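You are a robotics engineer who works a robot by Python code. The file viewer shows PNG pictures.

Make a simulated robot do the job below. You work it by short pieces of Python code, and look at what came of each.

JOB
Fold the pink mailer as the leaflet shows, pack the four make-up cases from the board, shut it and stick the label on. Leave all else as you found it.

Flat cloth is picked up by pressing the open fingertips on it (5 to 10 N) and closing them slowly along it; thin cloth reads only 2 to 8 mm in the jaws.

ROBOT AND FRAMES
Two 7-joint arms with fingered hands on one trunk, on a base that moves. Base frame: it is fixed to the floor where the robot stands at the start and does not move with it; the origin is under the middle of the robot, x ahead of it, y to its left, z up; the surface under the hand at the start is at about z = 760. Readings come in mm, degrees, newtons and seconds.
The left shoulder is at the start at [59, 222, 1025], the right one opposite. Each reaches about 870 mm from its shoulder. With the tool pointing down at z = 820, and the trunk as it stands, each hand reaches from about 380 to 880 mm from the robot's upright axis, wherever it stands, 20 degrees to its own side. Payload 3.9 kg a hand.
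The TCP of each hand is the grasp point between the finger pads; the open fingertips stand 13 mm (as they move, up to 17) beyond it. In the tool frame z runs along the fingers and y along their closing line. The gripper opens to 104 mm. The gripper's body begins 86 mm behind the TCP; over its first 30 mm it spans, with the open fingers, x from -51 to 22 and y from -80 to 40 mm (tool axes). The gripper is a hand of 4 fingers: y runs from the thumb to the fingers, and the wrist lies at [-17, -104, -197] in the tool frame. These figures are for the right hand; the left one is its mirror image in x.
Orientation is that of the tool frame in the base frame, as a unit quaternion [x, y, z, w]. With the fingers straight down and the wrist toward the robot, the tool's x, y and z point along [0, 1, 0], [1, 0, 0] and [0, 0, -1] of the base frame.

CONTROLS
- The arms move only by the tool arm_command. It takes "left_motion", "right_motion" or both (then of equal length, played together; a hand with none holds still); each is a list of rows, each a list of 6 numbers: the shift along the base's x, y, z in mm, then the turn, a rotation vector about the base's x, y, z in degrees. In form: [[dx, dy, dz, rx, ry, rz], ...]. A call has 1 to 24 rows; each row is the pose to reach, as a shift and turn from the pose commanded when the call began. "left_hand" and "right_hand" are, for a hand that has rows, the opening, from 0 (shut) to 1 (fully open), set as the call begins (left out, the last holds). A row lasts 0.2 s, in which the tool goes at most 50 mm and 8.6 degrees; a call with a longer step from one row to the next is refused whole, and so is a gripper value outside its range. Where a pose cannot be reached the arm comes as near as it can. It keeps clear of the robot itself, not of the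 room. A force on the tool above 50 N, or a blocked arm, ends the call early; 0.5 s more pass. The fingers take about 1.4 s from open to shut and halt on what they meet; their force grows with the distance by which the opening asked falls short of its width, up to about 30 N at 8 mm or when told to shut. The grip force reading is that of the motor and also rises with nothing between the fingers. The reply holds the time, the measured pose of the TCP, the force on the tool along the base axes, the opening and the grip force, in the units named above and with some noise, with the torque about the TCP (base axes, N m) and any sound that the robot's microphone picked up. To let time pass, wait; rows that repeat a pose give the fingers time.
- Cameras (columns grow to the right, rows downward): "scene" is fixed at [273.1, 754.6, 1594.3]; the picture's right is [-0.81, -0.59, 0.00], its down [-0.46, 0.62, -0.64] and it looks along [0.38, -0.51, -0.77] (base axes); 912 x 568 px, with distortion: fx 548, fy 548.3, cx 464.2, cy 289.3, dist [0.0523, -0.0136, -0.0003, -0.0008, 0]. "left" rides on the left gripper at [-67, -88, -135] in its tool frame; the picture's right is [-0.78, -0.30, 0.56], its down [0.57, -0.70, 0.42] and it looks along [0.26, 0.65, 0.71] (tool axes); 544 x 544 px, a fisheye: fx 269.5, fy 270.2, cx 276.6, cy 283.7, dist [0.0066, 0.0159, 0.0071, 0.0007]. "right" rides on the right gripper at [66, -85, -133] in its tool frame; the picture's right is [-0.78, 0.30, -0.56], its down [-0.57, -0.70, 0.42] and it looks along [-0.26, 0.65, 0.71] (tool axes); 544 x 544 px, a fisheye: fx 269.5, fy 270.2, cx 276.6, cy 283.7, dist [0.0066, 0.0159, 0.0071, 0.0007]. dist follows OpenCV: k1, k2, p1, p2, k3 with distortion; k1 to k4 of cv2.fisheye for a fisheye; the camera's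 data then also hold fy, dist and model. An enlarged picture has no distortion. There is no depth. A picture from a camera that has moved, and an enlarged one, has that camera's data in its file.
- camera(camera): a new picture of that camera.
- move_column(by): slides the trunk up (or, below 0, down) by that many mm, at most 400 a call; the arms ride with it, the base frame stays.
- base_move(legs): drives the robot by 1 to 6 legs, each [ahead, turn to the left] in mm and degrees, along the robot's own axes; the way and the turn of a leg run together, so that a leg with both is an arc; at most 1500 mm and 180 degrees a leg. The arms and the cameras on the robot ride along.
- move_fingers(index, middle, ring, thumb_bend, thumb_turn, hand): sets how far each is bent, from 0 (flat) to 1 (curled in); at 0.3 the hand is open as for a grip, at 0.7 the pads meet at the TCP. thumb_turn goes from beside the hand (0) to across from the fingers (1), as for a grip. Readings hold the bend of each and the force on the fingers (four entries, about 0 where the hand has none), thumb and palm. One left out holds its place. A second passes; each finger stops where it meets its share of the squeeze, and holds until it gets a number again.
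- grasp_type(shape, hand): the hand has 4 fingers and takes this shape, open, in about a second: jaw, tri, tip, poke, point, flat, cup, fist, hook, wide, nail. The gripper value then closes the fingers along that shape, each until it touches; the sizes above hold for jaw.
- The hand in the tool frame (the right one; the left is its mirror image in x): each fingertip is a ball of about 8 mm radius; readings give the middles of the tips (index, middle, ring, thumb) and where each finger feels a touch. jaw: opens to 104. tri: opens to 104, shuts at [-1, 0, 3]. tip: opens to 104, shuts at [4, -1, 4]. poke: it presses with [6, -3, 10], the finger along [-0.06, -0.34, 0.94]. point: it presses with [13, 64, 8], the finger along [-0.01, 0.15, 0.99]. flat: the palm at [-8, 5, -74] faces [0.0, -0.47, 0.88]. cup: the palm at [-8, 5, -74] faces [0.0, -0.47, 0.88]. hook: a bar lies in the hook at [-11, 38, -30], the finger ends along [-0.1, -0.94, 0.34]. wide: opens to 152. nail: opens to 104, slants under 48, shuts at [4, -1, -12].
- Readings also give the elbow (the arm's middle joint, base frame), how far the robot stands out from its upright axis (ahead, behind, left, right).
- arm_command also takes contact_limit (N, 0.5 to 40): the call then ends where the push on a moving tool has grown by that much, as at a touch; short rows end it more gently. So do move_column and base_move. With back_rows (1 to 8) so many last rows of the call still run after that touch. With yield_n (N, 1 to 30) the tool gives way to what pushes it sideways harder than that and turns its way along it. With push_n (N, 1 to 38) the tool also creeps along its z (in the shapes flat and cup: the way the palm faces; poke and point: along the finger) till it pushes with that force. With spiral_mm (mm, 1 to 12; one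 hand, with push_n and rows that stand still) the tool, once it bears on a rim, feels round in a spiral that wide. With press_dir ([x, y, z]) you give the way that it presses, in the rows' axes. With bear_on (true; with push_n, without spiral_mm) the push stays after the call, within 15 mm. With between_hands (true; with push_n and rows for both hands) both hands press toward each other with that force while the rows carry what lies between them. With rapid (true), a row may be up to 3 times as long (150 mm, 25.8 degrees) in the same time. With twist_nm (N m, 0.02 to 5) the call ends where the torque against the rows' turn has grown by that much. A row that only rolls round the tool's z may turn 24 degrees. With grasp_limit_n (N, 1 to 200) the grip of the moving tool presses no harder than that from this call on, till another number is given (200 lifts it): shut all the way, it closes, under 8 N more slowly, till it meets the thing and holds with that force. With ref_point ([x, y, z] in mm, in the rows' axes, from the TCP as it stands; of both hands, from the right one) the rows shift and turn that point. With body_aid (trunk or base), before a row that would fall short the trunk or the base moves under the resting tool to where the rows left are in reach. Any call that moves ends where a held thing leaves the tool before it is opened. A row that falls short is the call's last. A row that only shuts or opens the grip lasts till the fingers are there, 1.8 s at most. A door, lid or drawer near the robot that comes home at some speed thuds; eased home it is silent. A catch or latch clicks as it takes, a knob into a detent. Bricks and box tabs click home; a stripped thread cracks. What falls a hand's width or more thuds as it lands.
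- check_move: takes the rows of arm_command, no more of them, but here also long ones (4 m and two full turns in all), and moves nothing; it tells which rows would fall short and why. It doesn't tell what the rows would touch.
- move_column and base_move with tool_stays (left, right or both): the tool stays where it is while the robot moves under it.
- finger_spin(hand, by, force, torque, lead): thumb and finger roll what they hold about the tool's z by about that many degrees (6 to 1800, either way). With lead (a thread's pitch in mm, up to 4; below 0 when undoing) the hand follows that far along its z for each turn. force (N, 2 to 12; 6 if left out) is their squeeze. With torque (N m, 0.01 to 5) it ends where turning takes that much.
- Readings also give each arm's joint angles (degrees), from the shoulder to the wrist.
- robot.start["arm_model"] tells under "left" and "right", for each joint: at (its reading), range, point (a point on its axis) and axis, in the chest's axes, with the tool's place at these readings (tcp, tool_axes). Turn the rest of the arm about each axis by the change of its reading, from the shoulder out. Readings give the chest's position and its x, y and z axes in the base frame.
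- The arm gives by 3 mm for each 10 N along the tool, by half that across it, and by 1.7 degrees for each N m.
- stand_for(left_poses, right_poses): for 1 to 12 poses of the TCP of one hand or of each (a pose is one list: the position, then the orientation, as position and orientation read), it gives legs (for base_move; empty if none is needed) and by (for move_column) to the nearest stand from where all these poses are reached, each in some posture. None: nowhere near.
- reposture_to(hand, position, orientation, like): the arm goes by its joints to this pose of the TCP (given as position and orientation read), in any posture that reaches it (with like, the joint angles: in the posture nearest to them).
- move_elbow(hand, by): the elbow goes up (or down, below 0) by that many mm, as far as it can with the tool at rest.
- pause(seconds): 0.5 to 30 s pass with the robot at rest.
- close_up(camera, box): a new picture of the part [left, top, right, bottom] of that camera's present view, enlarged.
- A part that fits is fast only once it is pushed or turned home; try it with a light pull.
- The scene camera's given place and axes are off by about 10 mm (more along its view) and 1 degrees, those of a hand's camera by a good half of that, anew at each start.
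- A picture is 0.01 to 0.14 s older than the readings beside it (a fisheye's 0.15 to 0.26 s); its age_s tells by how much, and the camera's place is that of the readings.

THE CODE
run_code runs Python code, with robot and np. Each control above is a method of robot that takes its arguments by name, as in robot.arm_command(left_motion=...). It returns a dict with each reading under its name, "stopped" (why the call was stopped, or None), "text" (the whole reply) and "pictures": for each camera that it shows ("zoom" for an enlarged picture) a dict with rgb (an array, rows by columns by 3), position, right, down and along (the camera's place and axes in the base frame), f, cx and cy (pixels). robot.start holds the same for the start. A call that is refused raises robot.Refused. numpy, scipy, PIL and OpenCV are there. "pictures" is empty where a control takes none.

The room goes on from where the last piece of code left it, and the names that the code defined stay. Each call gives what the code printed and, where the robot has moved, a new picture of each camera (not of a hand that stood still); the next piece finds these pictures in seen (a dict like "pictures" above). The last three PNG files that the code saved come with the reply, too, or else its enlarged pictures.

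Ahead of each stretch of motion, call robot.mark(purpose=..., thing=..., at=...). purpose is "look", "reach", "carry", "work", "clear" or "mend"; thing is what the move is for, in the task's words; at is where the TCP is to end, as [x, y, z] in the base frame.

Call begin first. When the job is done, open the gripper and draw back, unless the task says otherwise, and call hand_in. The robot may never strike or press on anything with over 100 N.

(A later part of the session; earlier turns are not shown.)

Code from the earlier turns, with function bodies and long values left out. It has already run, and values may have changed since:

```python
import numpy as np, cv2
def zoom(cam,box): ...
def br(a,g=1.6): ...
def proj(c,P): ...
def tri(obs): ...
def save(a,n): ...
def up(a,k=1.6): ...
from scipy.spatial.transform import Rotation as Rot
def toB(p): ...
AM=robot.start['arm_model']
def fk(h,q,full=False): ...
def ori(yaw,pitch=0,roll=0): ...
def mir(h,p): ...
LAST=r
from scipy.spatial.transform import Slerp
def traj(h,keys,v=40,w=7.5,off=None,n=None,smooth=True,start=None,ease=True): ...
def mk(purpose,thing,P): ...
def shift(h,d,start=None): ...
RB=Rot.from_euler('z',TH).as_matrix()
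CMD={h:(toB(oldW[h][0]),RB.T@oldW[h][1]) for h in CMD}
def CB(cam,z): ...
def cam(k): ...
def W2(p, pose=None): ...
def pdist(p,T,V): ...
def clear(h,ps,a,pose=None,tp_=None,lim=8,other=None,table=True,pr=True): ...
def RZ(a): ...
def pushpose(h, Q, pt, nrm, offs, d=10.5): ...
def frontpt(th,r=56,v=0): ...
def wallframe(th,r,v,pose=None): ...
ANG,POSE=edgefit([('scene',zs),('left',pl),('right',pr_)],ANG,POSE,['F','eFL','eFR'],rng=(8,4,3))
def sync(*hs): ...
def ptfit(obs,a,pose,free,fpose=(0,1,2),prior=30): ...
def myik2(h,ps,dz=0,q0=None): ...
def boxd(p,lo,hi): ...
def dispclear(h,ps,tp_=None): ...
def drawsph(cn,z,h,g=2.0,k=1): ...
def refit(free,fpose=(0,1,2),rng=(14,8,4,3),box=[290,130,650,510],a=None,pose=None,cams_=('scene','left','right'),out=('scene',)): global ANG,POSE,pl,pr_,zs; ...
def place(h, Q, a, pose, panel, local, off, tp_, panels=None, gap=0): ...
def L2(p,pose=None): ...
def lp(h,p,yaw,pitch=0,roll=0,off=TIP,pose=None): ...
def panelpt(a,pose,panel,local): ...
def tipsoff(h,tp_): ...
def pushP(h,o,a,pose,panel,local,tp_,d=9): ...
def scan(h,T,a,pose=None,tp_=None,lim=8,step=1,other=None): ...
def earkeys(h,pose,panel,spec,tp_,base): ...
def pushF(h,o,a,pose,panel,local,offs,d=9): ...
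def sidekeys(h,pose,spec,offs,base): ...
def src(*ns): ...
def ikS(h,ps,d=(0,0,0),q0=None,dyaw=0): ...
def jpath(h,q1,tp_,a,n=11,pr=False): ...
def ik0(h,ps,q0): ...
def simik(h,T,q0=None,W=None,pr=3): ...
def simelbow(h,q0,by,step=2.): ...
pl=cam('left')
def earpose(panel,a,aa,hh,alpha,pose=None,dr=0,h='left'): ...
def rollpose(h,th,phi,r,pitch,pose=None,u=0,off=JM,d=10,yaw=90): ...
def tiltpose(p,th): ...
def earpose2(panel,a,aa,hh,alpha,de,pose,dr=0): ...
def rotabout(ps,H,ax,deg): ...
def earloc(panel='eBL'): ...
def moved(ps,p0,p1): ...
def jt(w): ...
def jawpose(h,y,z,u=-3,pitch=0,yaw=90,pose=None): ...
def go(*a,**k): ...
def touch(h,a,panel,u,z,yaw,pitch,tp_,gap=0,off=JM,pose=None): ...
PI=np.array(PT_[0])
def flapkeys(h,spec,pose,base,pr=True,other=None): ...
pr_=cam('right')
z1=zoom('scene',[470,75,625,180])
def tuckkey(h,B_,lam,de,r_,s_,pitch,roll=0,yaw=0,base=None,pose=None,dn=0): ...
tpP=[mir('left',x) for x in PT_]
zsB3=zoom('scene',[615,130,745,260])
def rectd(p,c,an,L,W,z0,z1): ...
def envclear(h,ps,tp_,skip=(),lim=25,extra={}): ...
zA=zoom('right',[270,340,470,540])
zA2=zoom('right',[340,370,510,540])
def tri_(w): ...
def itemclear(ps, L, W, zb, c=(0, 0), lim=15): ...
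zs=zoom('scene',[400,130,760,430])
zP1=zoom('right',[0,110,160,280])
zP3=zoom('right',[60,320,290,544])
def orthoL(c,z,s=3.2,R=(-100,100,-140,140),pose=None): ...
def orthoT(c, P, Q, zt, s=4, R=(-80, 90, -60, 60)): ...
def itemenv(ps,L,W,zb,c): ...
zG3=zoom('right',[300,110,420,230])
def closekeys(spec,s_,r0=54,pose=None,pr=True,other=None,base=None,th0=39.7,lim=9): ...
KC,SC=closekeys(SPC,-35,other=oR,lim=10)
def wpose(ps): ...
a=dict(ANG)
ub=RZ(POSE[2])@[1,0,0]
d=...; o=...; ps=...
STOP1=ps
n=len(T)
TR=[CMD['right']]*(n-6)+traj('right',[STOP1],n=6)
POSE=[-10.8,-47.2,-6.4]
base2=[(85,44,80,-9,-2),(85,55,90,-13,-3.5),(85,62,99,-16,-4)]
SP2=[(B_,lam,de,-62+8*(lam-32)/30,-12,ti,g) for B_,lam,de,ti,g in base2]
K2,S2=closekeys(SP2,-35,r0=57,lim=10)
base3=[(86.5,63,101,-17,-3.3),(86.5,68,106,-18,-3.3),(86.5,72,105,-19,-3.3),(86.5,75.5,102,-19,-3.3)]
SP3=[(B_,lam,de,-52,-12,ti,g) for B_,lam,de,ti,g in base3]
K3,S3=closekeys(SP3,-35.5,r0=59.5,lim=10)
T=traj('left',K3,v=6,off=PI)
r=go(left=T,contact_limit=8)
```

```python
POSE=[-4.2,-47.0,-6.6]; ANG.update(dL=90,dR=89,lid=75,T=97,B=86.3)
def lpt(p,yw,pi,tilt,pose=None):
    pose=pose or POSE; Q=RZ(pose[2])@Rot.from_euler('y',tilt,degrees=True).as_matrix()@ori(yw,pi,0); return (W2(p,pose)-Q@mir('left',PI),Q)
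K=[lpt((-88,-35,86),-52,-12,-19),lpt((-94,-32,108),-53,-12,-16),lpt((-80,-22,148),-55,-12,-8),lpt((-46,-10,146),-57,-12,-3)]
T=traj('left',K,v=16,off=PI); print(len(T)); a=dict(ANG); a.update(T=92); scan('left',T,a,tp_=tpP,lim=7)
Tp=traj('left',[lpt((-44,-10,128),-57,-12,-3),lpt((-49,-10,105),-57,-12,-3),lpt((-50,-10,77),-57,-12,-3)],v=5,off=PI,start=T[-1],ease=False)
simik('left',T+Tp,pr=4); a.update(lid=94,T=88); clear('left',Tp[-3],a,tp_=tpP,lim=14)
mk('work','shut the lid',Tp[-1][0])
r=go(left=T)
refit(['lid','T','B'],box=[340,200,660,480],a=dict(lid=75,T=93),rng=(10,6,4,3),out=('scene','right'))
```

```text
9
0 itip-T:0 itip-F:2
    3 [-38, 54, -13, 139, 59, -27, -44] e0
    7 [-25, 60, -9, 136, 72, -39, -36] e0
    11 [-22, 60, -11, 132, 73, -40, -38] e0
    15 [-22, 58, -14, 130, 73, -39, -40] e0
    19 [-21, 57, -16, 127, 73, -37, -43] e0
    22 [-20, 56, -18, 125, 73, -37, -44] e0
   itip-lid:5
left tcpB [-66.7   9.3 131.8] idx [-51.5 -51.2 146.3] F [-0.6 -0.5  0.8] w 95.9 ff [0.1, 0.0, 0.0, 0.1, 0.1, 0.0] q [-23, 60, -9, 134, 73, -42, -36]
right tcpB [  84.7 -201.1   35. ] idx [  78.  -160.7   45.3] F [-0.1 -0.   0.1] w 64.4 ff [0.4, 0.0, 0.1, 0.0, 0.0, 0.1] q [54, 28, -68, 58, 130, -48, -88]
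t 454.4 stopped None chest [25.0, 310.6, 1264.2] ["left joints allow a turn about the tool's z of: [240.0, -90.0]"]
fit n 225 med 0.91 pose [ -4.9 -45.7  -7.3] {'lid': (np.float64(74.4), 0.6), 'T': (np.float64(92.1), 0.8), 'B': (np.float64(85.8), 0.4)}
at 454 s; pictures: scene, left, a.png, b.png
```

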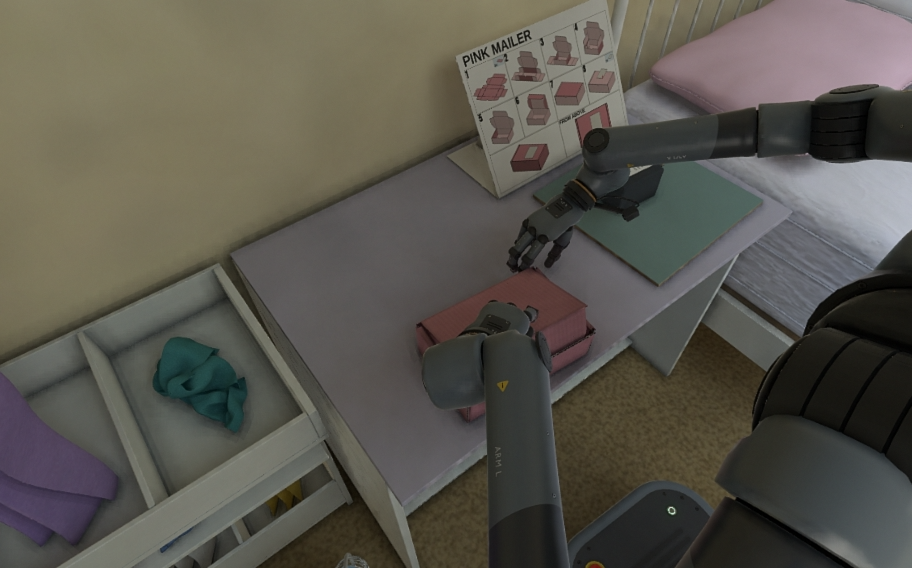

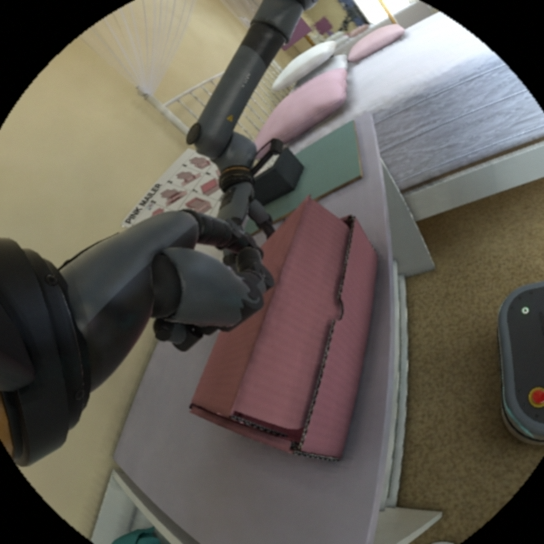

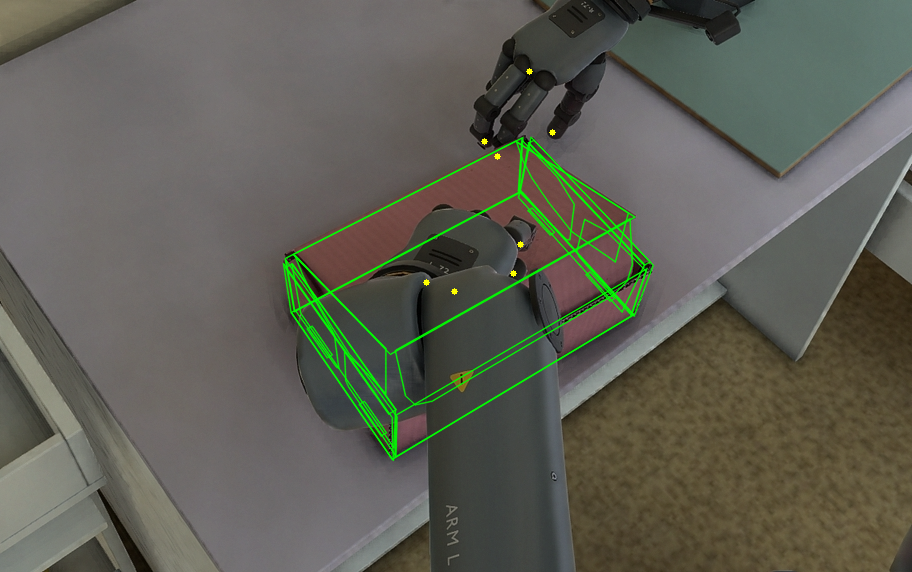

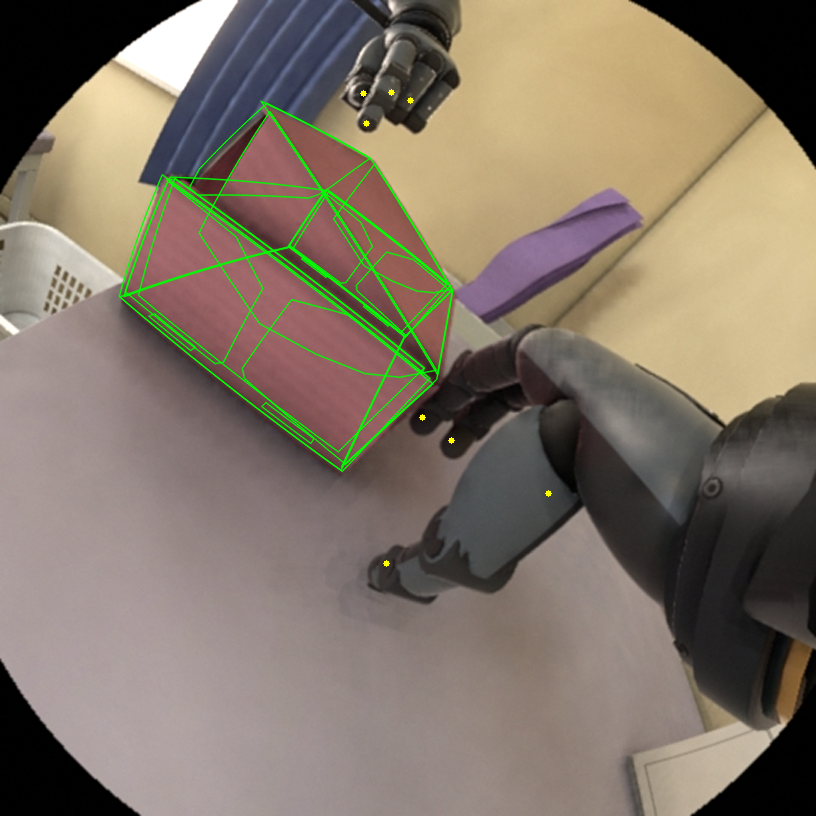

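```python
Tp=traj('left',[lpt((-43,-10,131),-57,-12,-3),lpt((-50,-10,106),-57,-12,-3),lpt((-52.5,-10,77),-57,-12,-3)],v=5,off=PI,ease=False)
r=go(left=Tp,contact_limit=9); print(r.get('left_touch'),r.get('right_touch'))
refit(['lid','B'],box=[380,230,630,450],a=dict(lid=93,T=88),rng=(10,6,4,3),out=())
save(br(zs['rgb']),'a.png'); save(up(br(pr_['rgb']),1.5),'b.png'); save(up(br(pl['rgb']),1.5),'c.png')
```

```text
left tcpB [-72.5  11.   64.2] idx [-58.4 -49.7  78.9] F [-1.2 -0.9  1.5] w 95.9 ff [2.2, 0.1, 0.1, 0.0, 0.0, 0.0] q [-21, 56, -16, 125, 75, -38, -47]
right tcpB [  84.7 -201.2   34.9] idx [  78.  -160.8   45.2] F [ 0.8 -0.5 -0.7] w 64.4 ff [0.5, 0.0, 0.0, 0.0, 0.1, 0.0] q [53, 28, -68, 58, 130, -48, -88]
t 457.7 stopped None chest [25.0, 310.5, 1264.2] ["left joints allow a turn about the tool's z of: [240.0, -70.0]"]
[[-12.7, 60.8, 5.7], None, None, None] [[19.8, 45.8, -22.1], None, None, None]
fit n 212 med 1.24 pose [ -7.1 -44.4  -6.2] {'lid': (np.float64(111.0), 3.9), 'B': (np.float64(81.8), 1.2)}
at 458 s; pictures: scene, left, a.png, b.png, c.png
```

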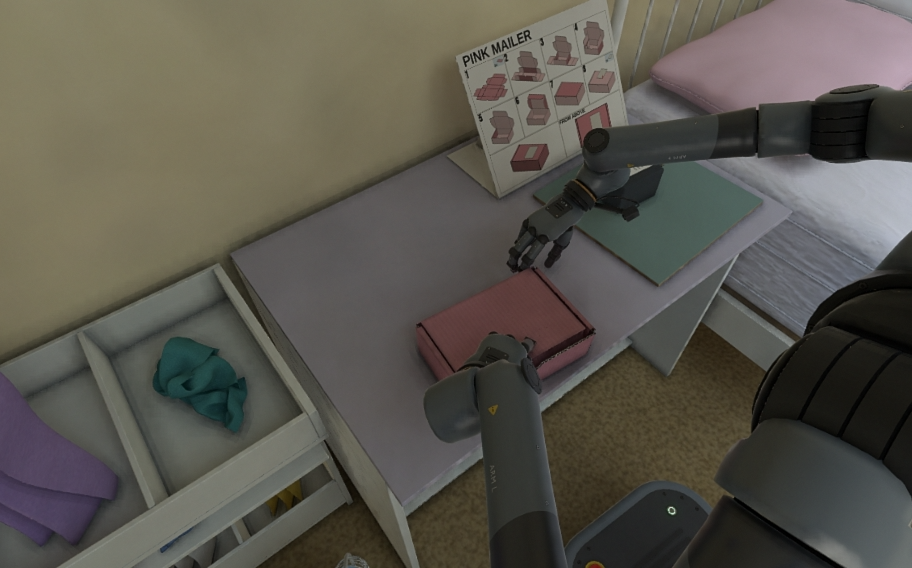

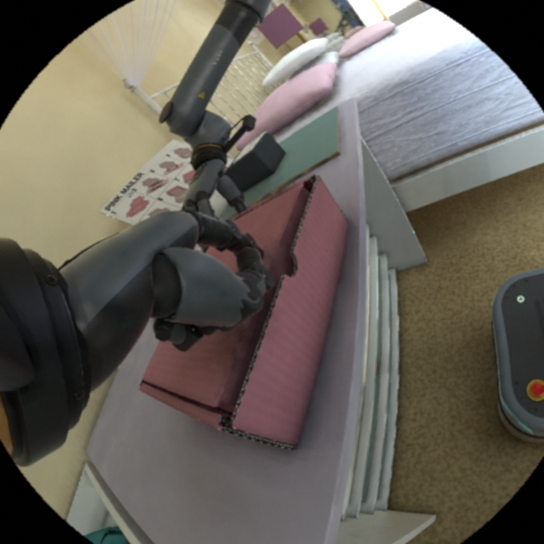

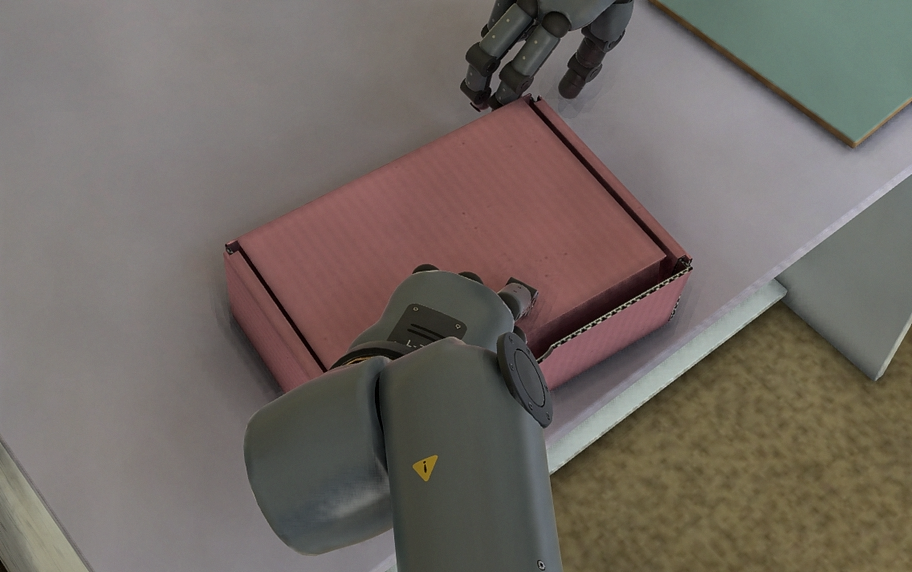

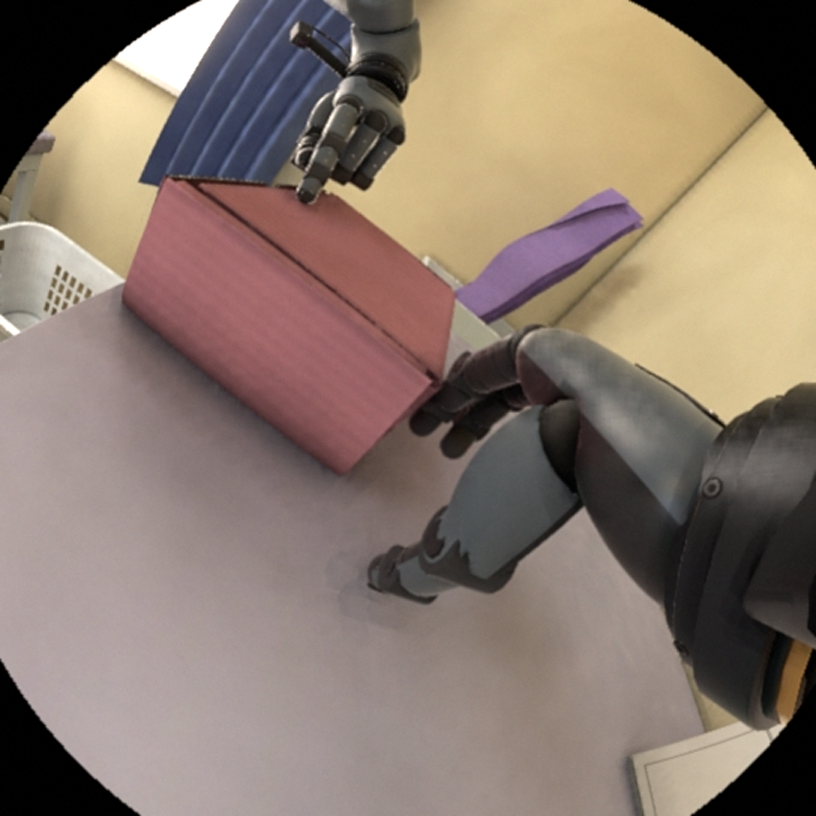

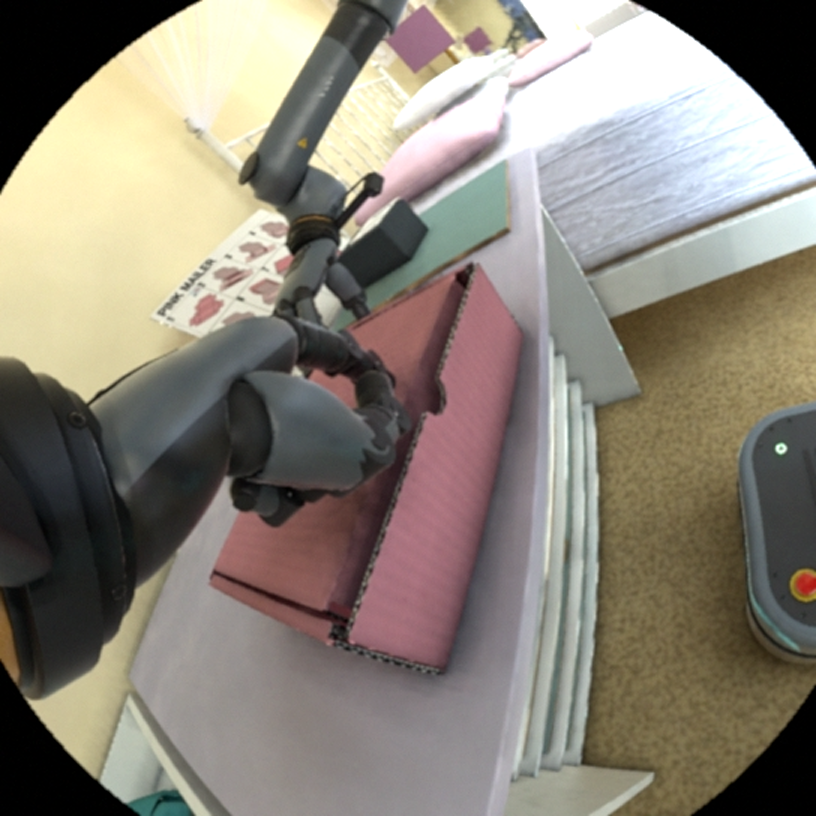

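```python
POSE=[-4.2,-47.0,-6.6]; ANG.update(B=85.5,lid=95,T=86)
r=go(left=traj('left',[shift('left',(0,0,-9))],v=2,ease=False),contact_limit=5); print(r.get('left_touch'))
zs=zoom('scene',[380,230,630,450]); save(br(zs['rgb']),'a.png'); pr_=cam('right'); save(up(br(pr_['rgb']),1.5),'b.png')
```

```text
left tcpB [-72.5  10.9  60.1] idx [-58.8 -48.7  75.4] F [0.  0.6 2.4] w 95.9 ff [2.5, 0.1, 0.0, 0.0, 0.0, 0.0] q [-21, 55, -17, 124, 76, -37, -48]
right tcpB [  84.5 -200.8   35.2] idx [  77.  -159.7   44.7] F [0.9 0.6 0. ] w 66.9 ff [0.6, 0.0, 0.0, 0.1, 0.0, 0.0] q [53, 28, -68, 58, 130, -48, -88]
t 459.3 stopped stopped in row 5 (left hand): the force on the tool changed by as much as was asked; the commanded pose now lies on the row's line, as far along as the tool got chest [24.7, 310.6, 1264.1] ["left joints allow a turn about the tool's z of: [250.0, -70.0]", "stopped in row 5 (left hand): the force on the tool changed by as much as was asked; the commanded pose now lies on the row's line, as far along as the tool got"]
[[-13.4, 60.9, 5.5], None, None, None]
at 459 s; pictures: scene, left, a.png, b.png
```

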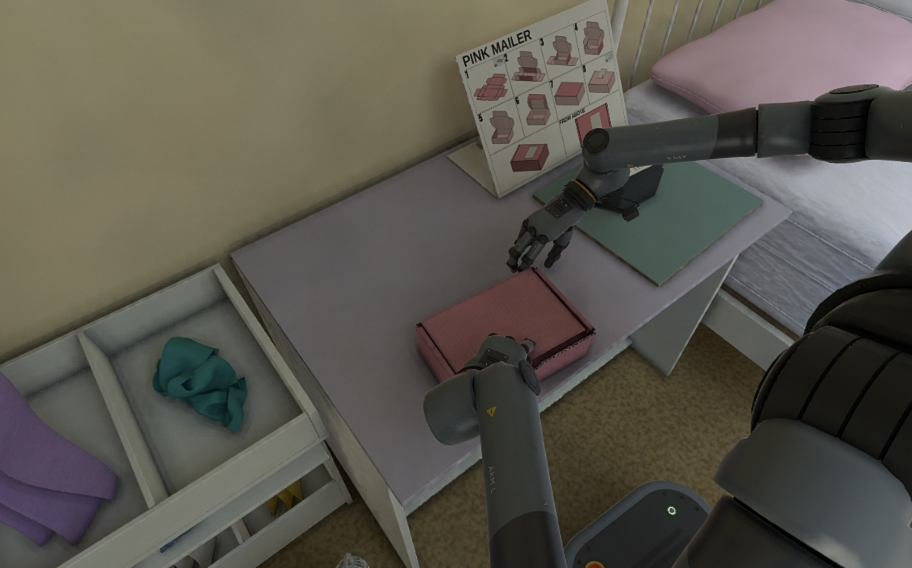

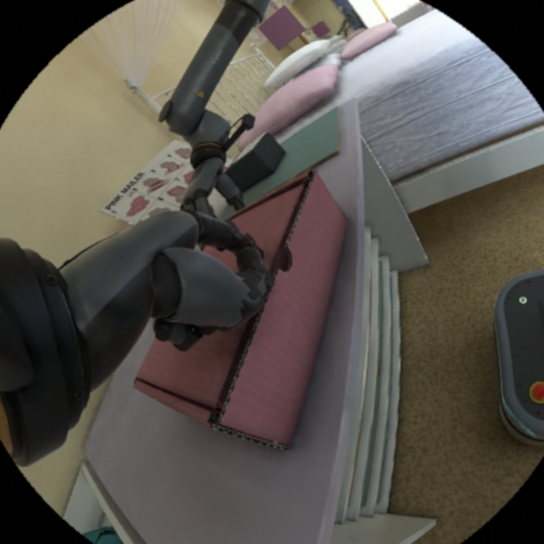

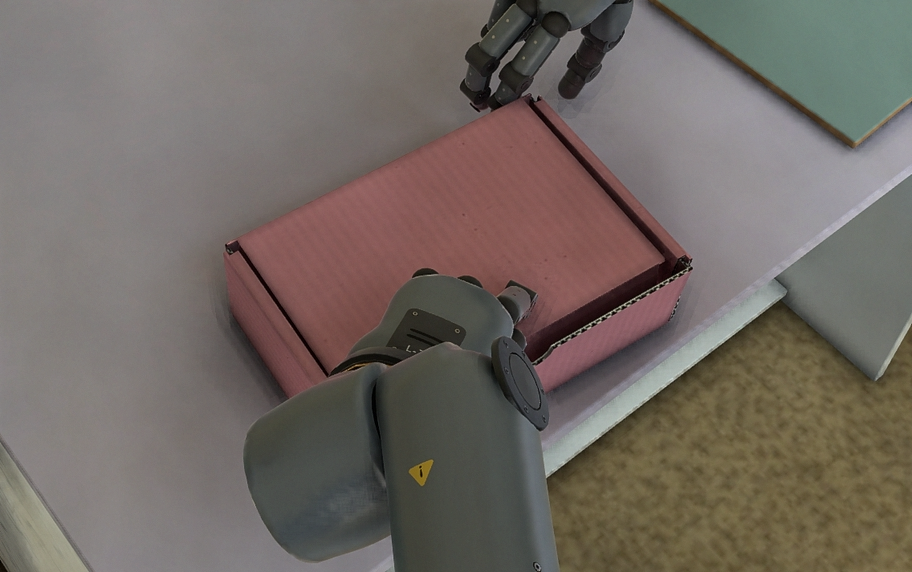

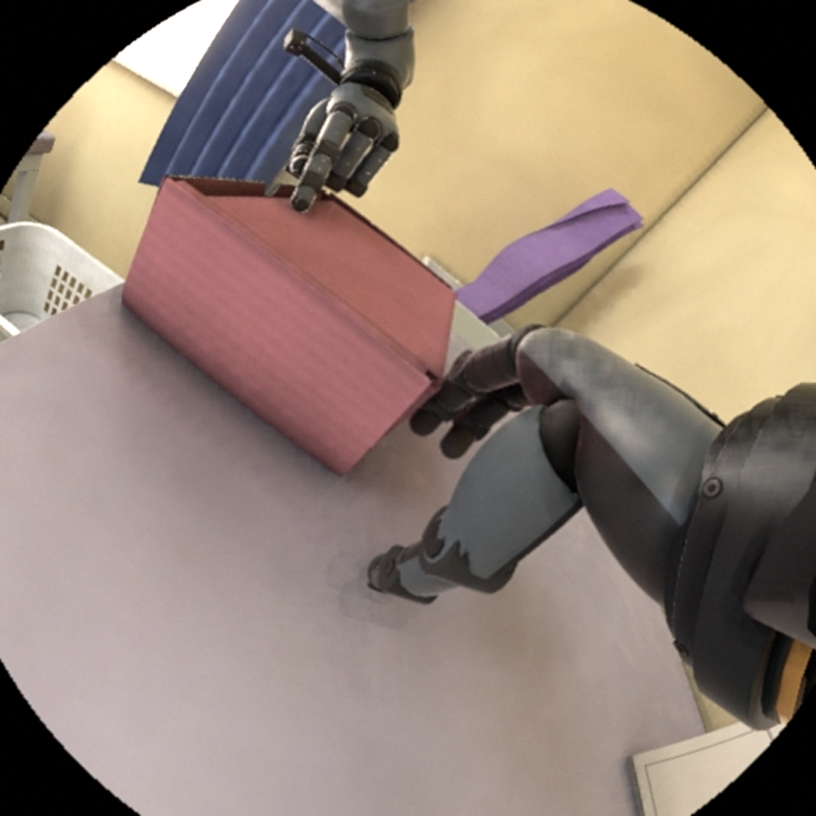

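```python
dst=np.float32([[125,83],[-125,83],[-125,-83],[125,-83]])  # (v,u)
for im,c4,l4 in((zP1,[(25,370),(354,372),(380,472),(175,526)],[(228,395),(307,391),(337,470),(278,483)]),(z1,[(606,242),(778,153),(808,305),(641,397)],[(684,227),(737,198),(760,306),(709,335)])):
    H=cv2.getPerspectiveTransform(np.float32(c4),dst); L=cv2.perspectiveTransform(np.float32([l4]),H)[0]; print(L.round(1).tolist(),L.mean(0))
outs=[]
for im,c4 in((zP1,[(25,370),(354,372),(380,472),(175,526)]),(z1,[(606,242),(778,153),(808,305),(641,397)])):
    H=cv2.getPerspectiveTransform(np.float32(c4),np.float32([[50,50],[550,50],[550,382],[50,382]])); outs.append(cv2.warpPerspective(br(im['rgb']),H,(600,432)))
save(np.vstack(outs),'a.png')
save(br(zoom('scene',[500,135,560,180])['rgb']),'b.png')
# label corners from several views
obs={'near_end':[(CB('right',zG3),(232,439)),(CB('right',zP3),(515,202)),(CB('scene',zsB3),(407,121)),(CB('right',zA2),(170,344))],
     'far_end':[(CB('right',zG3),(381,494)),(CB('right',zP3),(429,77)),(CB('scene',zsB3),(300,41)),(CB('right',zA2),(272,376))],
     'near_top':[(CB('right',zG3),(100,129)),(CB('scene',zsB3),(232,205)),(CB('right',zA),(114,106))],
     'bar_near':[(CB('right',zG3),(165,351)),(CB('right',zP3),(493,276)),(CB('scene',zsB3),(387,153))]}
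for k,o in obs.items(): p,e=tri(o); print(k,p.round(1),np.round(e,1))
```

```text
[[18.299999237060547, 58.79999923706055], [-58.599998474121094, 59.900001525878906], [-59.0, -59.900001525878906], [17.399999618530273, -59.0]] [-20.5  -0. ]
[[20.799999237060547, 58.79999923706055], [-57.400001525878906, 60.099998474121094], [-58.599998474121094, -57.70000076293945], [18.200000762939453, -58.79999923706055]] [-19.2   0.6]
near_end [  95.8 -601.5   82.1] [2.3 3.5 2.1 1.3]
far_end [ 169.6 -611.7   82.9] [2.7 3.2 2.9 1.6]
near_top [ 109.4 -490.7   83.6] [1.2 1.9 0.8]
bar_near [  87.5 -575.3   80.7] [1.4 3.1 2.6]
at 459 s; pictures: a.png, b.png
```

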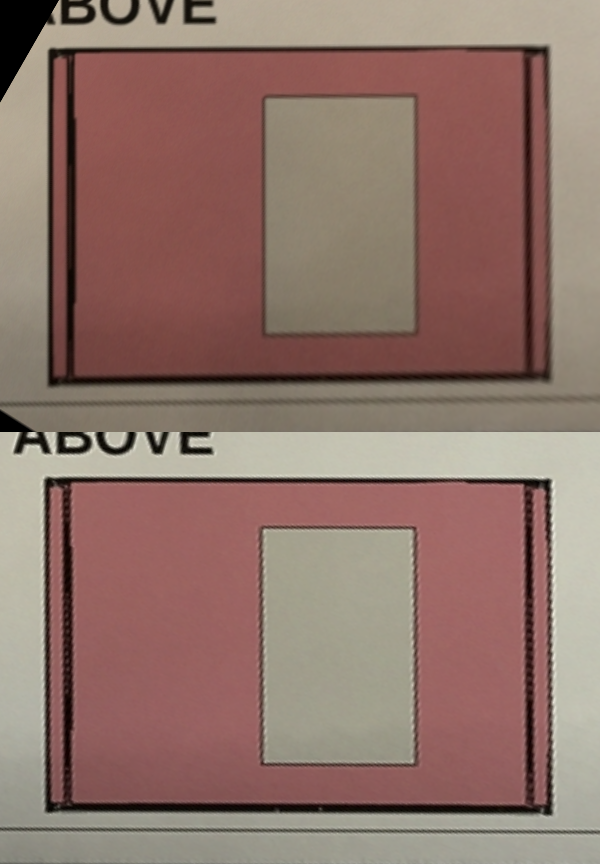

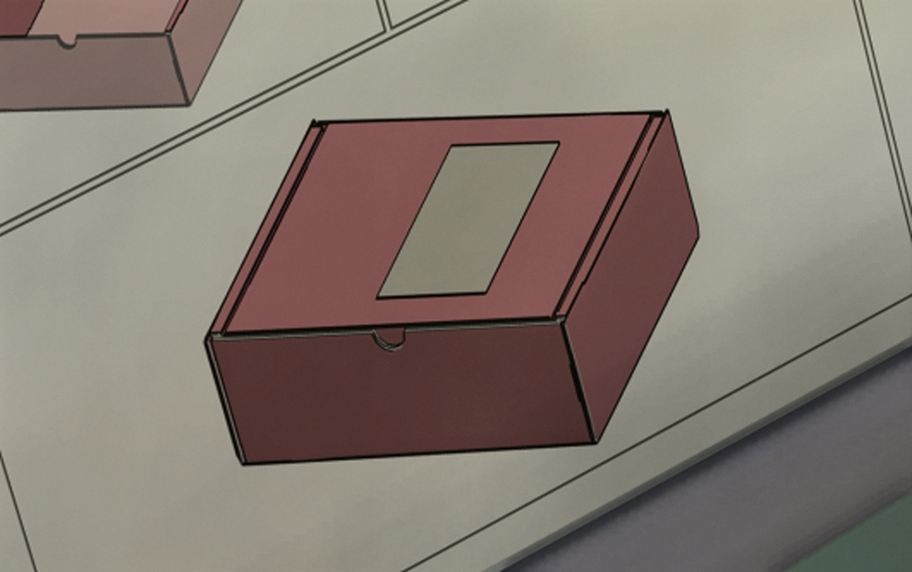

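```python
print(np.array(AM['right']['tool_axes'])@np.array(AM['right']['axis'][6]), np.array(AM['right']['tool_axes']).T@np.array(AM['right']['axis'][6]))
LA=82.5; LE=np.array([132.7,-606.5,82.3])   # label axis azimuth (held end -> far end), middle of the held end
def Rlab(az,tilt=0):  # label frame: x = held end->far end, y = left, z = up(printed side); tilt>0: far end down
    return RZ(az)@Rot.from_euler('y',tilt,degrees=True).as_matrix()
def gripQ(alpha,beta,sup,roll=0):  # tool axes in the label frame
    z=np.array([np.cos(np.radians(alpha))*np.cos(np.radians(beta)),np.sin(np.radians(alpha))*np.cos(np.radians(beta)),-np.sin(np.radians(beta))])
    y=np.array([0,0,1.])-z*z[2]; y/=np.linalg.norm(y); y*=-1 if sup else 1
    return np.stack([np.cross(y,z),y,z],1)@RZ(roll)
rng_=np.random.default_rng(0); RG=np.array(AM['right']['range'])
def allik(h,ps,d=(0,0,0),n=14,dyaw=0):
    out=[]
    for i in range(n):
        q0=np.array([rng_.uniform(0,70),rng_.uniform(10,80),rng_.uniform(-100,-20),rng_.uniform(40,110),rng_.uniform(-150,150),rng_.uniform(-90,90),rng_.uniform(-150,150)])
        q,e,m=ikS(h,ps,d,q0,dyaw)
        if e<1: out.append((round(m),q.round().astype(int).tolist()))
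    out.sort(reverse=True); res=[]
    for o in out:
        if all(np.abs(np.array(o[1])-p[1]).max()>60 for p in res): res.append(o)
    return res[:2]
for sup in(1,0):
  for alpha,gy in((0,0),(-25,8),(-45,20),(-65,24),(-85,26)):
    G=gripQ(alpha,0 if sup else 22,sup); gp=np.array([11,gy,0]); Rl=Rlab(LA)
    pick=(LE+Rl@gp,Rl@G); G0_=gripQ(alpha,0,sup)
    print('sup' if sup else 'pro',alpha,'pick',allik('right',pick,(0,0,-100)))
    for nm,az,uc in(('front',-6.6,-51),('back',173.4,61)):
        Rl=Rlab(az,12); Pe=W2((uc,-20,98)); pl_=(Pe+Rl@gp,Rl@G0_)
        print('     ',nm,allik('right',pl_,(0,0,-100)))
```

```text
[-0.   0.6  0.8] [0.  0.6 0.8]
sup 0 pick []
      front [(28, [94, 5, -108, 109, 45, -85, -42]), (23, [105, 0, -102, 91, -120, 75, 124])]
      back []
sup -25 pick [(41, [42, 63, -69, 43, -21, 64, -110]), (41, [29, 52, -13, 60, 105, -74, 101])]
      front [(11, [105, -12, -107, 87, 75, -88, -34]), (9, [104, -14, -103, 64, -105, 87, 125])]
      back []
sup -45 pick [(70, [29, 76, -63, 74, -16, 33, -100]), (45, [12, 64, -19, 88, 105, -43, 127])]
      front []
      back [(40, [67, 21, -80, 44, -51, 75, -117]), (36, [60, 20, -57, 66, 105, -79, 88])]
sup -65 pick [(61, [10, 71, -34, 83, -63, 18, -52]), (25, [82, 81, -122, 85, -130, -13, 52])]
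      front []
      back [(58, [62, 35, -81, 68, -49, 51, -102]), (56, [55, 35, -63, 88, 105, -55, 107])]
sup -85 pick [(43, [41, 83, -84, 101, -18, -22, -65]), (29, [7, 65, -20, 95, -135, 30, 23])]
      front []
      back [(61, [50, 41, -71, 83, -67, 34, -80]), (41, [29, 27, -45, 103, 69, -56, 129])]
pro 0 pick []
      front [(24, [13, 1, -75, 68, -105, -85, 114]), (22, [1, -1, -72, 90, 64, 74, -84])]
      back []
pro -25 pick []
      front [(2, [7, -21, -71, 63, 64, 98, -94]), (1, [16, -22, -69, 39, -105, -105, 106])]
      back []
pro -45 pick [(42, [30, 53, -63, 45, 35, 73, 38]), (31, [26, 21, 43, 51, 104, -84, -97])]
      front []
      back []
pro -65 pick [(70, [7, 51, -30, 74, 33, 45, 19]), (42, [8, 19, 13, 60, -38, 53, 54])]
      front []
      back []
pro -85 pick [(52, [-4, 29, -9, 89, 34, 24, -7]), (28, [1, 5, 16, 77, -33, 32, 38])]
      front []
      back []
at 459 s; pictures: none, as the robot has not moved
```

```python
def labposes(alpha,gy,tilt=14,beta=0,hz=24,gx=6):
    G=gripQ(alpha,beta,1); gp=np.array([gx,gy,0]); Rl=Rlab(LA); pick=(LE+Rl@gp,Rl@G)
    Rl=Rlab(POSE[2],tilt); Pe=W2((-50,-20,72+hz)); return pick,(Pe+Rl@gp,Rl@gripQ(alpha,0,1))
for alpha in(-15,-22,-30):
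    pick,pl_=labposes(alpha,6)
    for dyaw in(-15,0,20):
        for dz in(0,-100,-200):
            a1=allik('right',pick,(0,0,dz),n=8,dyaw=dyaw); a2=allik('right',pl_,(0,0,dz),n=8,dyaw=dyaw)
            print(alpha,dyaw,dz,a1[:2],'|',a2[:2])
```

```text
-15 -15 0 [] | []
-15 -15 -100 [] | [(4, [100, -19, -103, 85, 60, -85, -47]), (0, [107, -23, -97, 64, -112, 80, 114])]
-15 -15 -200 [] | [(12, [123, -11, -94, 94, 78, -82, -47]), (9, [126, -14, -92, 72, -96, 79, 112])]
-15 0 0 [] | [(14, [68, -9, -107, 80, 37, -93, -48]), (8, [86, -15, -105, 63, -124, 81, 123])]
-15 0 -100 [(27, [45, 46, -17, 33, 102, -88, 84]), (13, [57, 48, -127, 15, 27, 85, -125])] | [(18, [103, -5, -107, 97, 66, -85, -36]), (15, [106, -8, -102, 76, -108, 82, 125])]
-15 0 -200 [(34, [52, 65, -70, 37, -26, 81, -108]), (27, [40, 58, -18, 55, 112, -88, 99])] | [(25, [120, 2, -100, 105, 81, -83, -38]), (23, [122, 0, -99, 83, -94, 81, 121])]
-15 20 0 [] | [(29, [85, 6, -109, 80, -120, 84, 138]), (25, [80, 10, -115, 99, 52, -90, -25])]
-15 20 -100 [(38, [16, 79, -60, 40, -6, 77, -125]), (28, [5, 61, 14, 55, 109, -87, 89])] | [(31, [105, 13, -114, 113, 72, -83, -21]), (30, [102, 12, -107, 92, -107, 85, 138])]
-15 20 -200 [(39, [10, 94, -52, 56, -4, 76, -118])] | [(31, [118, 19, -106, 99, -93, 84, 134]), (23, [118, 22, -107, 121, 84, -84, -26])]
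-22 -15 0 [] | []
-22 -15 -100 [] | []
-22 -15 -200 [(20, [68, 42, -88, 22, -18, 79, -106]), (10, [86, 34, -135, 20, -154, -80, 78])] | [(7, [128, -16, -95, 87, 87, -82, -46]), (5, [126, -18, -93, 64, -92, 83, 112])]
-22 0 0 [] | [(7, [39, -16, -87, 65, 2, -102, -68]), (4, [84, -19, -105, 54, -122, 85, 122])]
-22 0 -100 [(37, [33, 51, -16, 52, 106, -78, 96]), (32, [45, 59, -74, 34, -18, 71, -114])] | [(15, [98, -8, -104, 90, 68, -92, -36]), (11, [105, -12, -103, 68, -104, 85, 125])]
-22 0 -200 [(45, [49, 73, -70, 51, -22, 70, -103]), (36, [32, 61, -14, 67, 112, -79, 108])] | [(21, [121, -2, -100, 99, 87, -86, -37]), (19, [122, -4, -100, 76, -89, 84, 122])]
-22 20 0 [(34, [11, 51, 14, 39, 100, -81, 79]), (20, [20, 62, -75, 22, 8, 75, -131])] | [(25, [83, 6, -115, 94, 62, -90, -23]), (13, [11, -10, -57, 76, -35, -102, -83])]
-22 20 -100 [(48, [9, 85, -57, 54, 1, 65, -124]), (34, [-3, 57, 21, 66, 106, -81, 97])] | [(30, [104, 10, -113, 108, 78, -85, -20]), (29, [103, 9, -109, 86, -101, 86, 139])]
-22 20 -200 [(49, [-5, 98, -39, 66, 1, 66, -116]), (32, [-10, 64, 29, 77, 111, -83, 108])] | [(29, [119, 18, -107, 115, 91, -86, -25])]
-30 -15 0 [] | []
-30 -15 -100 [(41, [49, 33, -23, 43, 96, -73, 100]), (16, [58, 36, -81, 18, -21, 69, -109])] | []
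-30 -15 -200 [(44, [51, 46, -32, 61, 108, -71, 114]), (38, [58, 49, -61, 40, -42, 68, -92])] | [(2, [125, -21, -93, 77, 89, -89, -46])]
-30 0 0 [(36, [33, 38, -6, 38, 94, -72, 87]), (15, [44, 44, -95, 17, 9, 67, -123])] | [(4, [71, -19, -107, 63, 51, -96, -43])]
-30 0 -100 [(45, [35, 63, -56, 47, -30, 60, -104]), (39, [23, 43, 1, 66, 90, -76, 107])] | [(10, [102, -13, -105, 82, 78, -92, -35])]
-30 0 -200 [(58, [49, 80, -75, 64, -16, 57, -100]), (10, [87, 14, 131, 77, 125, 105, -137])] | [(17, [121, -6, -99, 91, 93, -90, -37]), (15, [122, -8, -102, 68, -84, 88, 122])]
-30 20 0 [(40, [1, 45, 23, 57, 95, -75, 91]), (34, [3, 60, -27, 36, -29, 64, -118])] | [(23, [84, 0, -109, 65, -110, 89, 138]), (23, [82, 3, -114, 87, 68, -92, -22])]
-30 20 -100 [(56, [-9, 83, -32, 62, -8, 55, -116]), (10, [64, 91, -122, 60, -154, -60, 59])] | [(27, [104, 8, -112, 101, 85, -88, -20]), (27, [103, 6, -111, 78, -94, 88, 139])]
-30 20 -200 [(38, [22, 109, -78, 81, 20, 56, -124]), (38, [-15, 60, 33, 86, 106, -77, 117])] | [(28, [119, 12, -111, 86, -81, 87, 135]), (26, [119, 15, -107, 109, 97, -89, -24])]
at 459 s; pictures: none, as the robot has not moved
```

```python
def simik2(h,T,q0,d=(0,0,0),dyaw=0,pr=3,el=False):
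    Rc=RZ(dyaw)@RB.T@np.array(LAST['chest axes']).T; pc=toB(LAST['chest position'])+np.array(d,float); q=np.array(q0,float); rg=np.array(AM[h]['range']); out=[]
    p,R=fk(h,q); pv=(pc+Rc@p,Rc@R)
    for j,ps in enumerate(T):
        sl=Slerp([0,1],Rot.from_matrix([pv[1],ps[1]]))
        for t in np.linspace(0,1,7)[1:]:
            P=((pv[0]*(1-t)+ps[0]*t)-pc)@Rc; Q=Rc.T@sl(t).as_matrix()
            for k in range(2):
                p,R,pts,axs=fk(h,q,True); e=np.r_[(P-p)/200,Rot.from_matrix(Q@R.T).as_rotvec()]
                J=np.vstack([np.cross(axs,p-pts).T/200,axs.T]); q=np.clip(q+np.degrees(J.T@np.linalg.solve(J@J.T+0.001*np.eye(6),e)),rg[:,0],rg[:,1])
        pv=ps; out.append(q.copy())
        if pr and (j%pr==pr-1 or j==len(T)-1): print('   ',j,q.round().astype(int).tolist(),'e%.0f'%(np.linalg.norm(e)*200),'elbow',(pc+Rc@pts[3]).round() if el else '')
    return out
BC=toB(list(LAST['robot x, y, heading'][:2])+[762.4]); print(BC)
def ride(ps,deg): return rotabout(ps,BC,[0,0,1],deg)
for alpha,dz,dy in((-20,-120,25),(-20,-120,40)):
    pick,pl_=labposes(alpha,6); pre=(pick[0]-pick[1][:,2]*55,pick[1])
    for q0 in([33,51,-16,52,106,-78,96],[45,59,-74,34,-18,71,-114]):
        q,e,m=ikS('right',pre,(0,0,dz),q0); print(alpha,dz,dy,'pre',q.round(),round(e),round(m))
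        upz=(pick[0]+[-25,-15,70],RZ(-12)@pick[1])
        T=traj('right',[pick,upz],v=20,start=pre); qs=simik2('right',T,q,(0,0,dz),pr=5,el=True)
        s2=ride(upz,dy); T=traj('right',[(pl_[0]+[-10,0,45],pl_[1]),pl_],v=35,w=7,start=s2); print('   after turn',s2[0].round())
        simik2('right',T,qs[-1],(0,0,dz),dy,pr=4,el=True)
pick,pl_=labposes(-20,6)
print(robot.stand_for(right_poses=[sum(wpose(p),[]) for p in(pick,pl_)]))
```

```text
[-482.7 -158.3    0. ]
-20 -120 25 pre [ 37.  52.  -9.  43. 103. -88.  89.] 0 27
    4 [27, 52, -8, 64, 103, -78, 105] e0 elbow [-315. -618.  243.]
    7 [16, 60, -1, 82, 105, -72, 119] e0 elbow [-370. -643.  253.]
   after turn [ 241. -325.  152.]
    3 [-12, 57, -3, 132, 59, -51, 172] e27 elbow [-283. -589.  231.]
    7 [-22, -17, -31, 139, -22, -78, 172] e8 elbow [-446. -281.  116.]
    11 [-65, -23, -66, 121, -74, -53, 172] e185 elbow [-588. -251.  235.]
    15 [-31, -23, -53, 100, -81, -90, 172] e292 elbow [-493. -249.  149.]
    18 [-23, -23, -42, 92, -78, -94, 172] e315 elbow [-455. -245.  132.]
-20 -120 25 pre [  48.   58.  -82.   22.  -12.   83. -119.] 0 20
    4 [46, 69, -77, 49, -15, 64, -110] e0 elbow [-298. -643.  322.]
    7 [43, 84, -73, 69, -14, 54, -103] e0 elbow [-351. -671.  371.]
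   after turn [ 241. -325.  152.]
    3 [48, 103, -85, 122, -24, 2, -74] e1 elbow [-203. -597.  441.]
    7 [86, 80, -124, 144, 1, -60, -67] e29 elbow [-105. -516.  447.]
    11 [86, 45, -106, 141, 36, -97, -44] e0 elbow [ -39. -355.  408.]
    15 [83, 28, -93, 123, 59, -112, -29] e0 elbow [ -47. -276.  369.]
    18 [79, 24, -96, 114, 58, -109, -27] e0 elbow [ -53. -264.  344.]
-20 -120 40 pre [ 37.  52.  -9.  43. 103. -88.  89.] 0 27
    4 [27, 52, -8, 64, 103, -78, 105] e0 elbow [-315. -618.  243.]
    7 [16, 60, -1, 82, 105, -72, 119] e0 elbow [-370. -643.  253.]
   after turn [ 259. -132.  152.]
    3 [-17, 64, 3, 130, 67, -45, 172] e13 elbow [-185. -543.  260.]
    7 [-22, -10, -17, 144, -9, -81, 172] e12 elbow [-397. -301.  106.]
    11 [-54, -23, -52, 133, -62, -60, 172] e132 elbow [-531. -272.  197.]
    15 [-39, -23, -49, 115, -82, -83, 172] e263 elbow [-493. -260.  164.]
    19 [-21, -23, -32, 101, -78, -96, 172] e298 elbow [-425. -233.  128.]
-20 -120 40 pre [  48.   58.  -82.   22.  -12.   83. -119.] 0 20
    4 [46, 69, -77, 49, -15, 64, -110] e0 elbow [-298. -643.  322.]
    7 [43, 84, -73, 69, -14, 54, -103] e0 elbow [-351. -671.  371.]
   after turn [ 259. -132.  152.]
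    3 [15, 107, -53, 125, 13, 2, -110] e1 elbow [-120. -523.  450.]
    7 [-1, 87, -38, 144, 5, -56, -98] e54 elbow [-124. -533.  349.]
    11 [12, 43, -57, 144, -11, -108, -97] e0 elbow [-142. -409.  162.]
    15 [2, 0, -48, 121, -46, -115, -111] e26 elbow [-288. -272.   93.]
    19 [-4, -15, -38, 105, -59, -110, -106] e0 elbow [-352. -227.  107.]
{'stopped': None, 'text': 'legs: [[75.0, 0.0]]\nby: -300.0', 'legs': [[75.0, 0.0]], 'by': -300.0, 'pictures': {}}
at 459 s; pictures: scene
```

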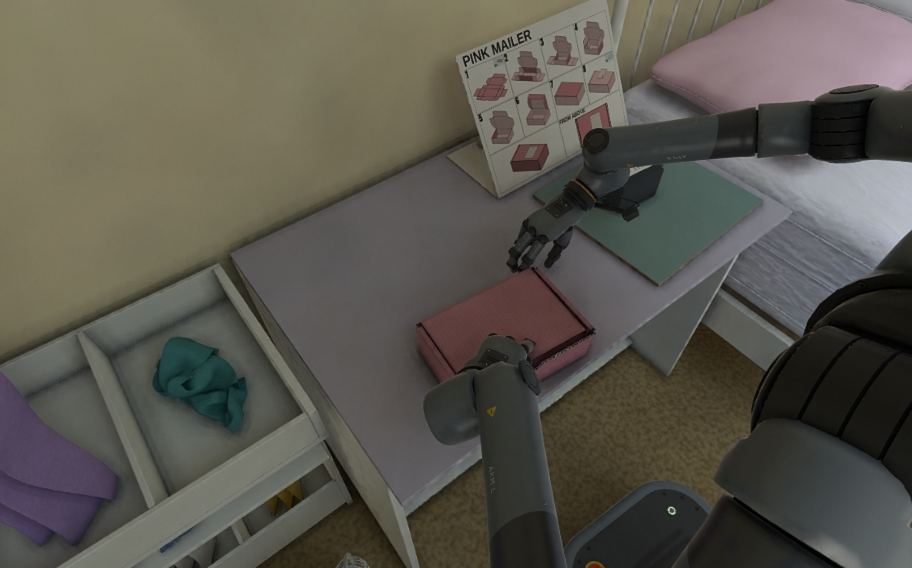

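```python
HD=np.radians(LAST['robot x, y, heading'][2]+14.14)
def arc(a,t):
    t_=np.radians(t)
    loc=np.array([a*np.sinc(t_/np.pi),a*(1-np.cos(t_))/t_ if abs(t)>1e-6 else 0,0]); return RZ(np.degrees(HD))@loc
def ride2(ps,a,t): p,Q=rotabout(ps,BC,[0,0,1],t); return (p+arc(a,t),Q)
res=[]
for alpha,dz in((-22,-130),(-26,-80)):
    pick,pl_=labposes(alpha,6,tilt=16,hz=26); pre=(pick[0]-50*np.array([np.cos(np.radians(45)),np.sin(np.radians(45)),0]),pick[1])
    q,e,m=ikS('right',pre,(0,0,dz),[45,59,-74,34,-18,71,-114])
    upz=(pick[0]+[-45,5,75],RZ(-25)@pick[1])
    qs=simik2('right',traj('right',[pick,(pick[0]+[-5,-10,35],pick[1]),upz],v=20,start=pre),q,(0,0,dz),pr=0); print(alpha,dz,'pre',q.round(),round(e),'up',qs[-1].round(),'min q4',min(x[3] for x in qs).round())
    for a_ in(-100,-170,-240):
        for t_ in(10,25,40):
            d=arc(a_,t_)+[0,0,dz]; s2=ride2(upz,a_,t_)
            T=traj('right',[(pl_[0]+[-10,0,50],pl_[1]),pl_],v=40,w=8,start=s2); q2=np.array(simik2('right',T,qs[-1],d,t_,pr=0))
            mg=np.minimum(q2-RG[:,0],RG[:,1]-q2).min(0)
            print('  ',a_,t_,'start',s2[0].round(),'end',q2[-1].round().astype(int).tolist(),'margin',mg.min().round(),'j',mg.argmin()+1)
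```

```text
-22 -130 pre [  39.   67.  -61.   41.  -26.   74. -111.] 0 up [ 20.  94. -49.  92. -19.  32. -88.] min q4 39.0
   -100 10 start [  50. -488.  157.] end [76, 6, -72, 69, -141, 103, 103] margin 7.0 j 6
   -100 25 start [ 115. -326.  157.] end [73, 25, -74, 83, -135, 107, 113] margin 3.0 j 6
   -100 40 start [ 136. -153.  157.] end [69, 44, -75, 95, -129, 108, 122] margin 2.0 j 6
   -170 10 start [ -20. -487.  157.] end [81, 4, -75, 53, -137, 93, 95] margin 17.0 j 6
   -170 25 start [  46. -334.  157.] end [77, 23, -76, 68, -133, 98, 105] margin 12.0 j 6
   -170 40 start [  69. -170.  157.] end [72, 43, -75, 82, -129, 102, 113] margin 9.0 j 6
   -240 10 start [ -90. -486.  157.] end [86, -6, -75, 24, -134, 80, 83] margin 17.0 j 2
   -240 25 start [ -23. -342.  157.] end [82, 18, -80, 49, -129, 88, 95] margin 22.0 j 6
   -240 40 start [   3. -186.  157.] end [76, 39, -79, 66, -127, 94, 104] margin 17.0 j 6
-26 -80 pre [  35.   62.  -60.   37.  -26.   70. -114.] 0 up [ 15.  87. -47.  90. -22.  25. -89.] min q4 36.0
   -100 10 start [  50. -488.  157.] end [79, 3, -96, 76, 54, -97, -51] margin 13.0 j 6
   -100 25 start [ 115. -326.  157.] end [73, 21, -92, 91, 53, -103, -43] margin 6.0 j 6
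   -100 40 start [ 136. -153.  157.] end [60, 39, -82, 104, 48, -111, -38] margin 0.0 j 6
   -170 10 start [ -20. -487.  157.] end [90, -3, -108, 60, 70, -82, -57] margin 16.0 j 3
   -170 25 start [  46. -334.  157.] end [85, 18, -105, 78, 67, -88, -47] margin 19.0 j 4
   -170 40 start [  69. -170.  157.] end [72, 39, -93, 92, 57, -98, -43] margin 12.0 j 6
   -240 10 start [ -90. -486.  157.] end [86, -19, -123, 22, 88, -72, -78] margin 4.0 j 2
   -240 25 start [ -23. -342.  157.] end [92, 8, -121, 57, 84, -74, -58] margin 7.0 j 3
   -240 40 start [   3. -186.  157.] end [86, 32, -111, 76, 73, -82, -48] margin 20.0 j 3
at 459 s; pictures: none, as the robot has not moved
```

```python
def orthoF(c,O,R,z=0,s=6,X=(-25,65),Y=(-70,70),g=1.3):
    # view in a frame (origin O, axes R): up=+x, left=+y
    H=int((X[1]-X[0])*s); W=int((Y[1]-Y[0])*s)
    x,y=np.meshgrid(X[1]-np.arange(H)/s,Y[1]-np.arange(W)/s,indexing='ij')
    Pw=np.stack([x.ravel(),y.ravel(),np.full(x.size,z)],1)@R.T+O
    uv=proj(c,Pw).astype(np.float32); im=br(cv2.remap(c['rgb'],uv[:,0].reshape(H,W),uv[:,1].reshape(H,W),cv2.INTER_CUBIC),g).copy()
    for a in range(int(np.ceil(X[0]/10))*10,X[1]+1,10):
        cv2.putText(im,str(a),(2,int((X[1]-a)*s)+4),0,0.4,(255,0,0),1)
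        for b in range(int(np.ceil(Y[0]/10))*10,Y[1]+1,10): cv2.circle(im,(int((Y[1]-b)*s),int((X[1]-a)*s)),1,(0,120,255),-1)
    for b in range(int(np.ceil(Y[0]/10))*10,Y[1]+1,10): cv2.putText(im,str(b),(int((Y[1]-b)*s)-10,12),0,0.4,(255,0,0),1)
    return im
save(orthoF(CB('right',zP3),LE,Rlab(LA)),'a.png')
save(orthoF(CB('scene',zsB3),LE,Rlab(LA),X=(-15,125),s=4.5),'b.png')
save(orthoF(CB('right',zA2),LE,Rlab(LA)),'c.png')
```

```text
at 459 s; pictures: a.png, b.png, c.png
```

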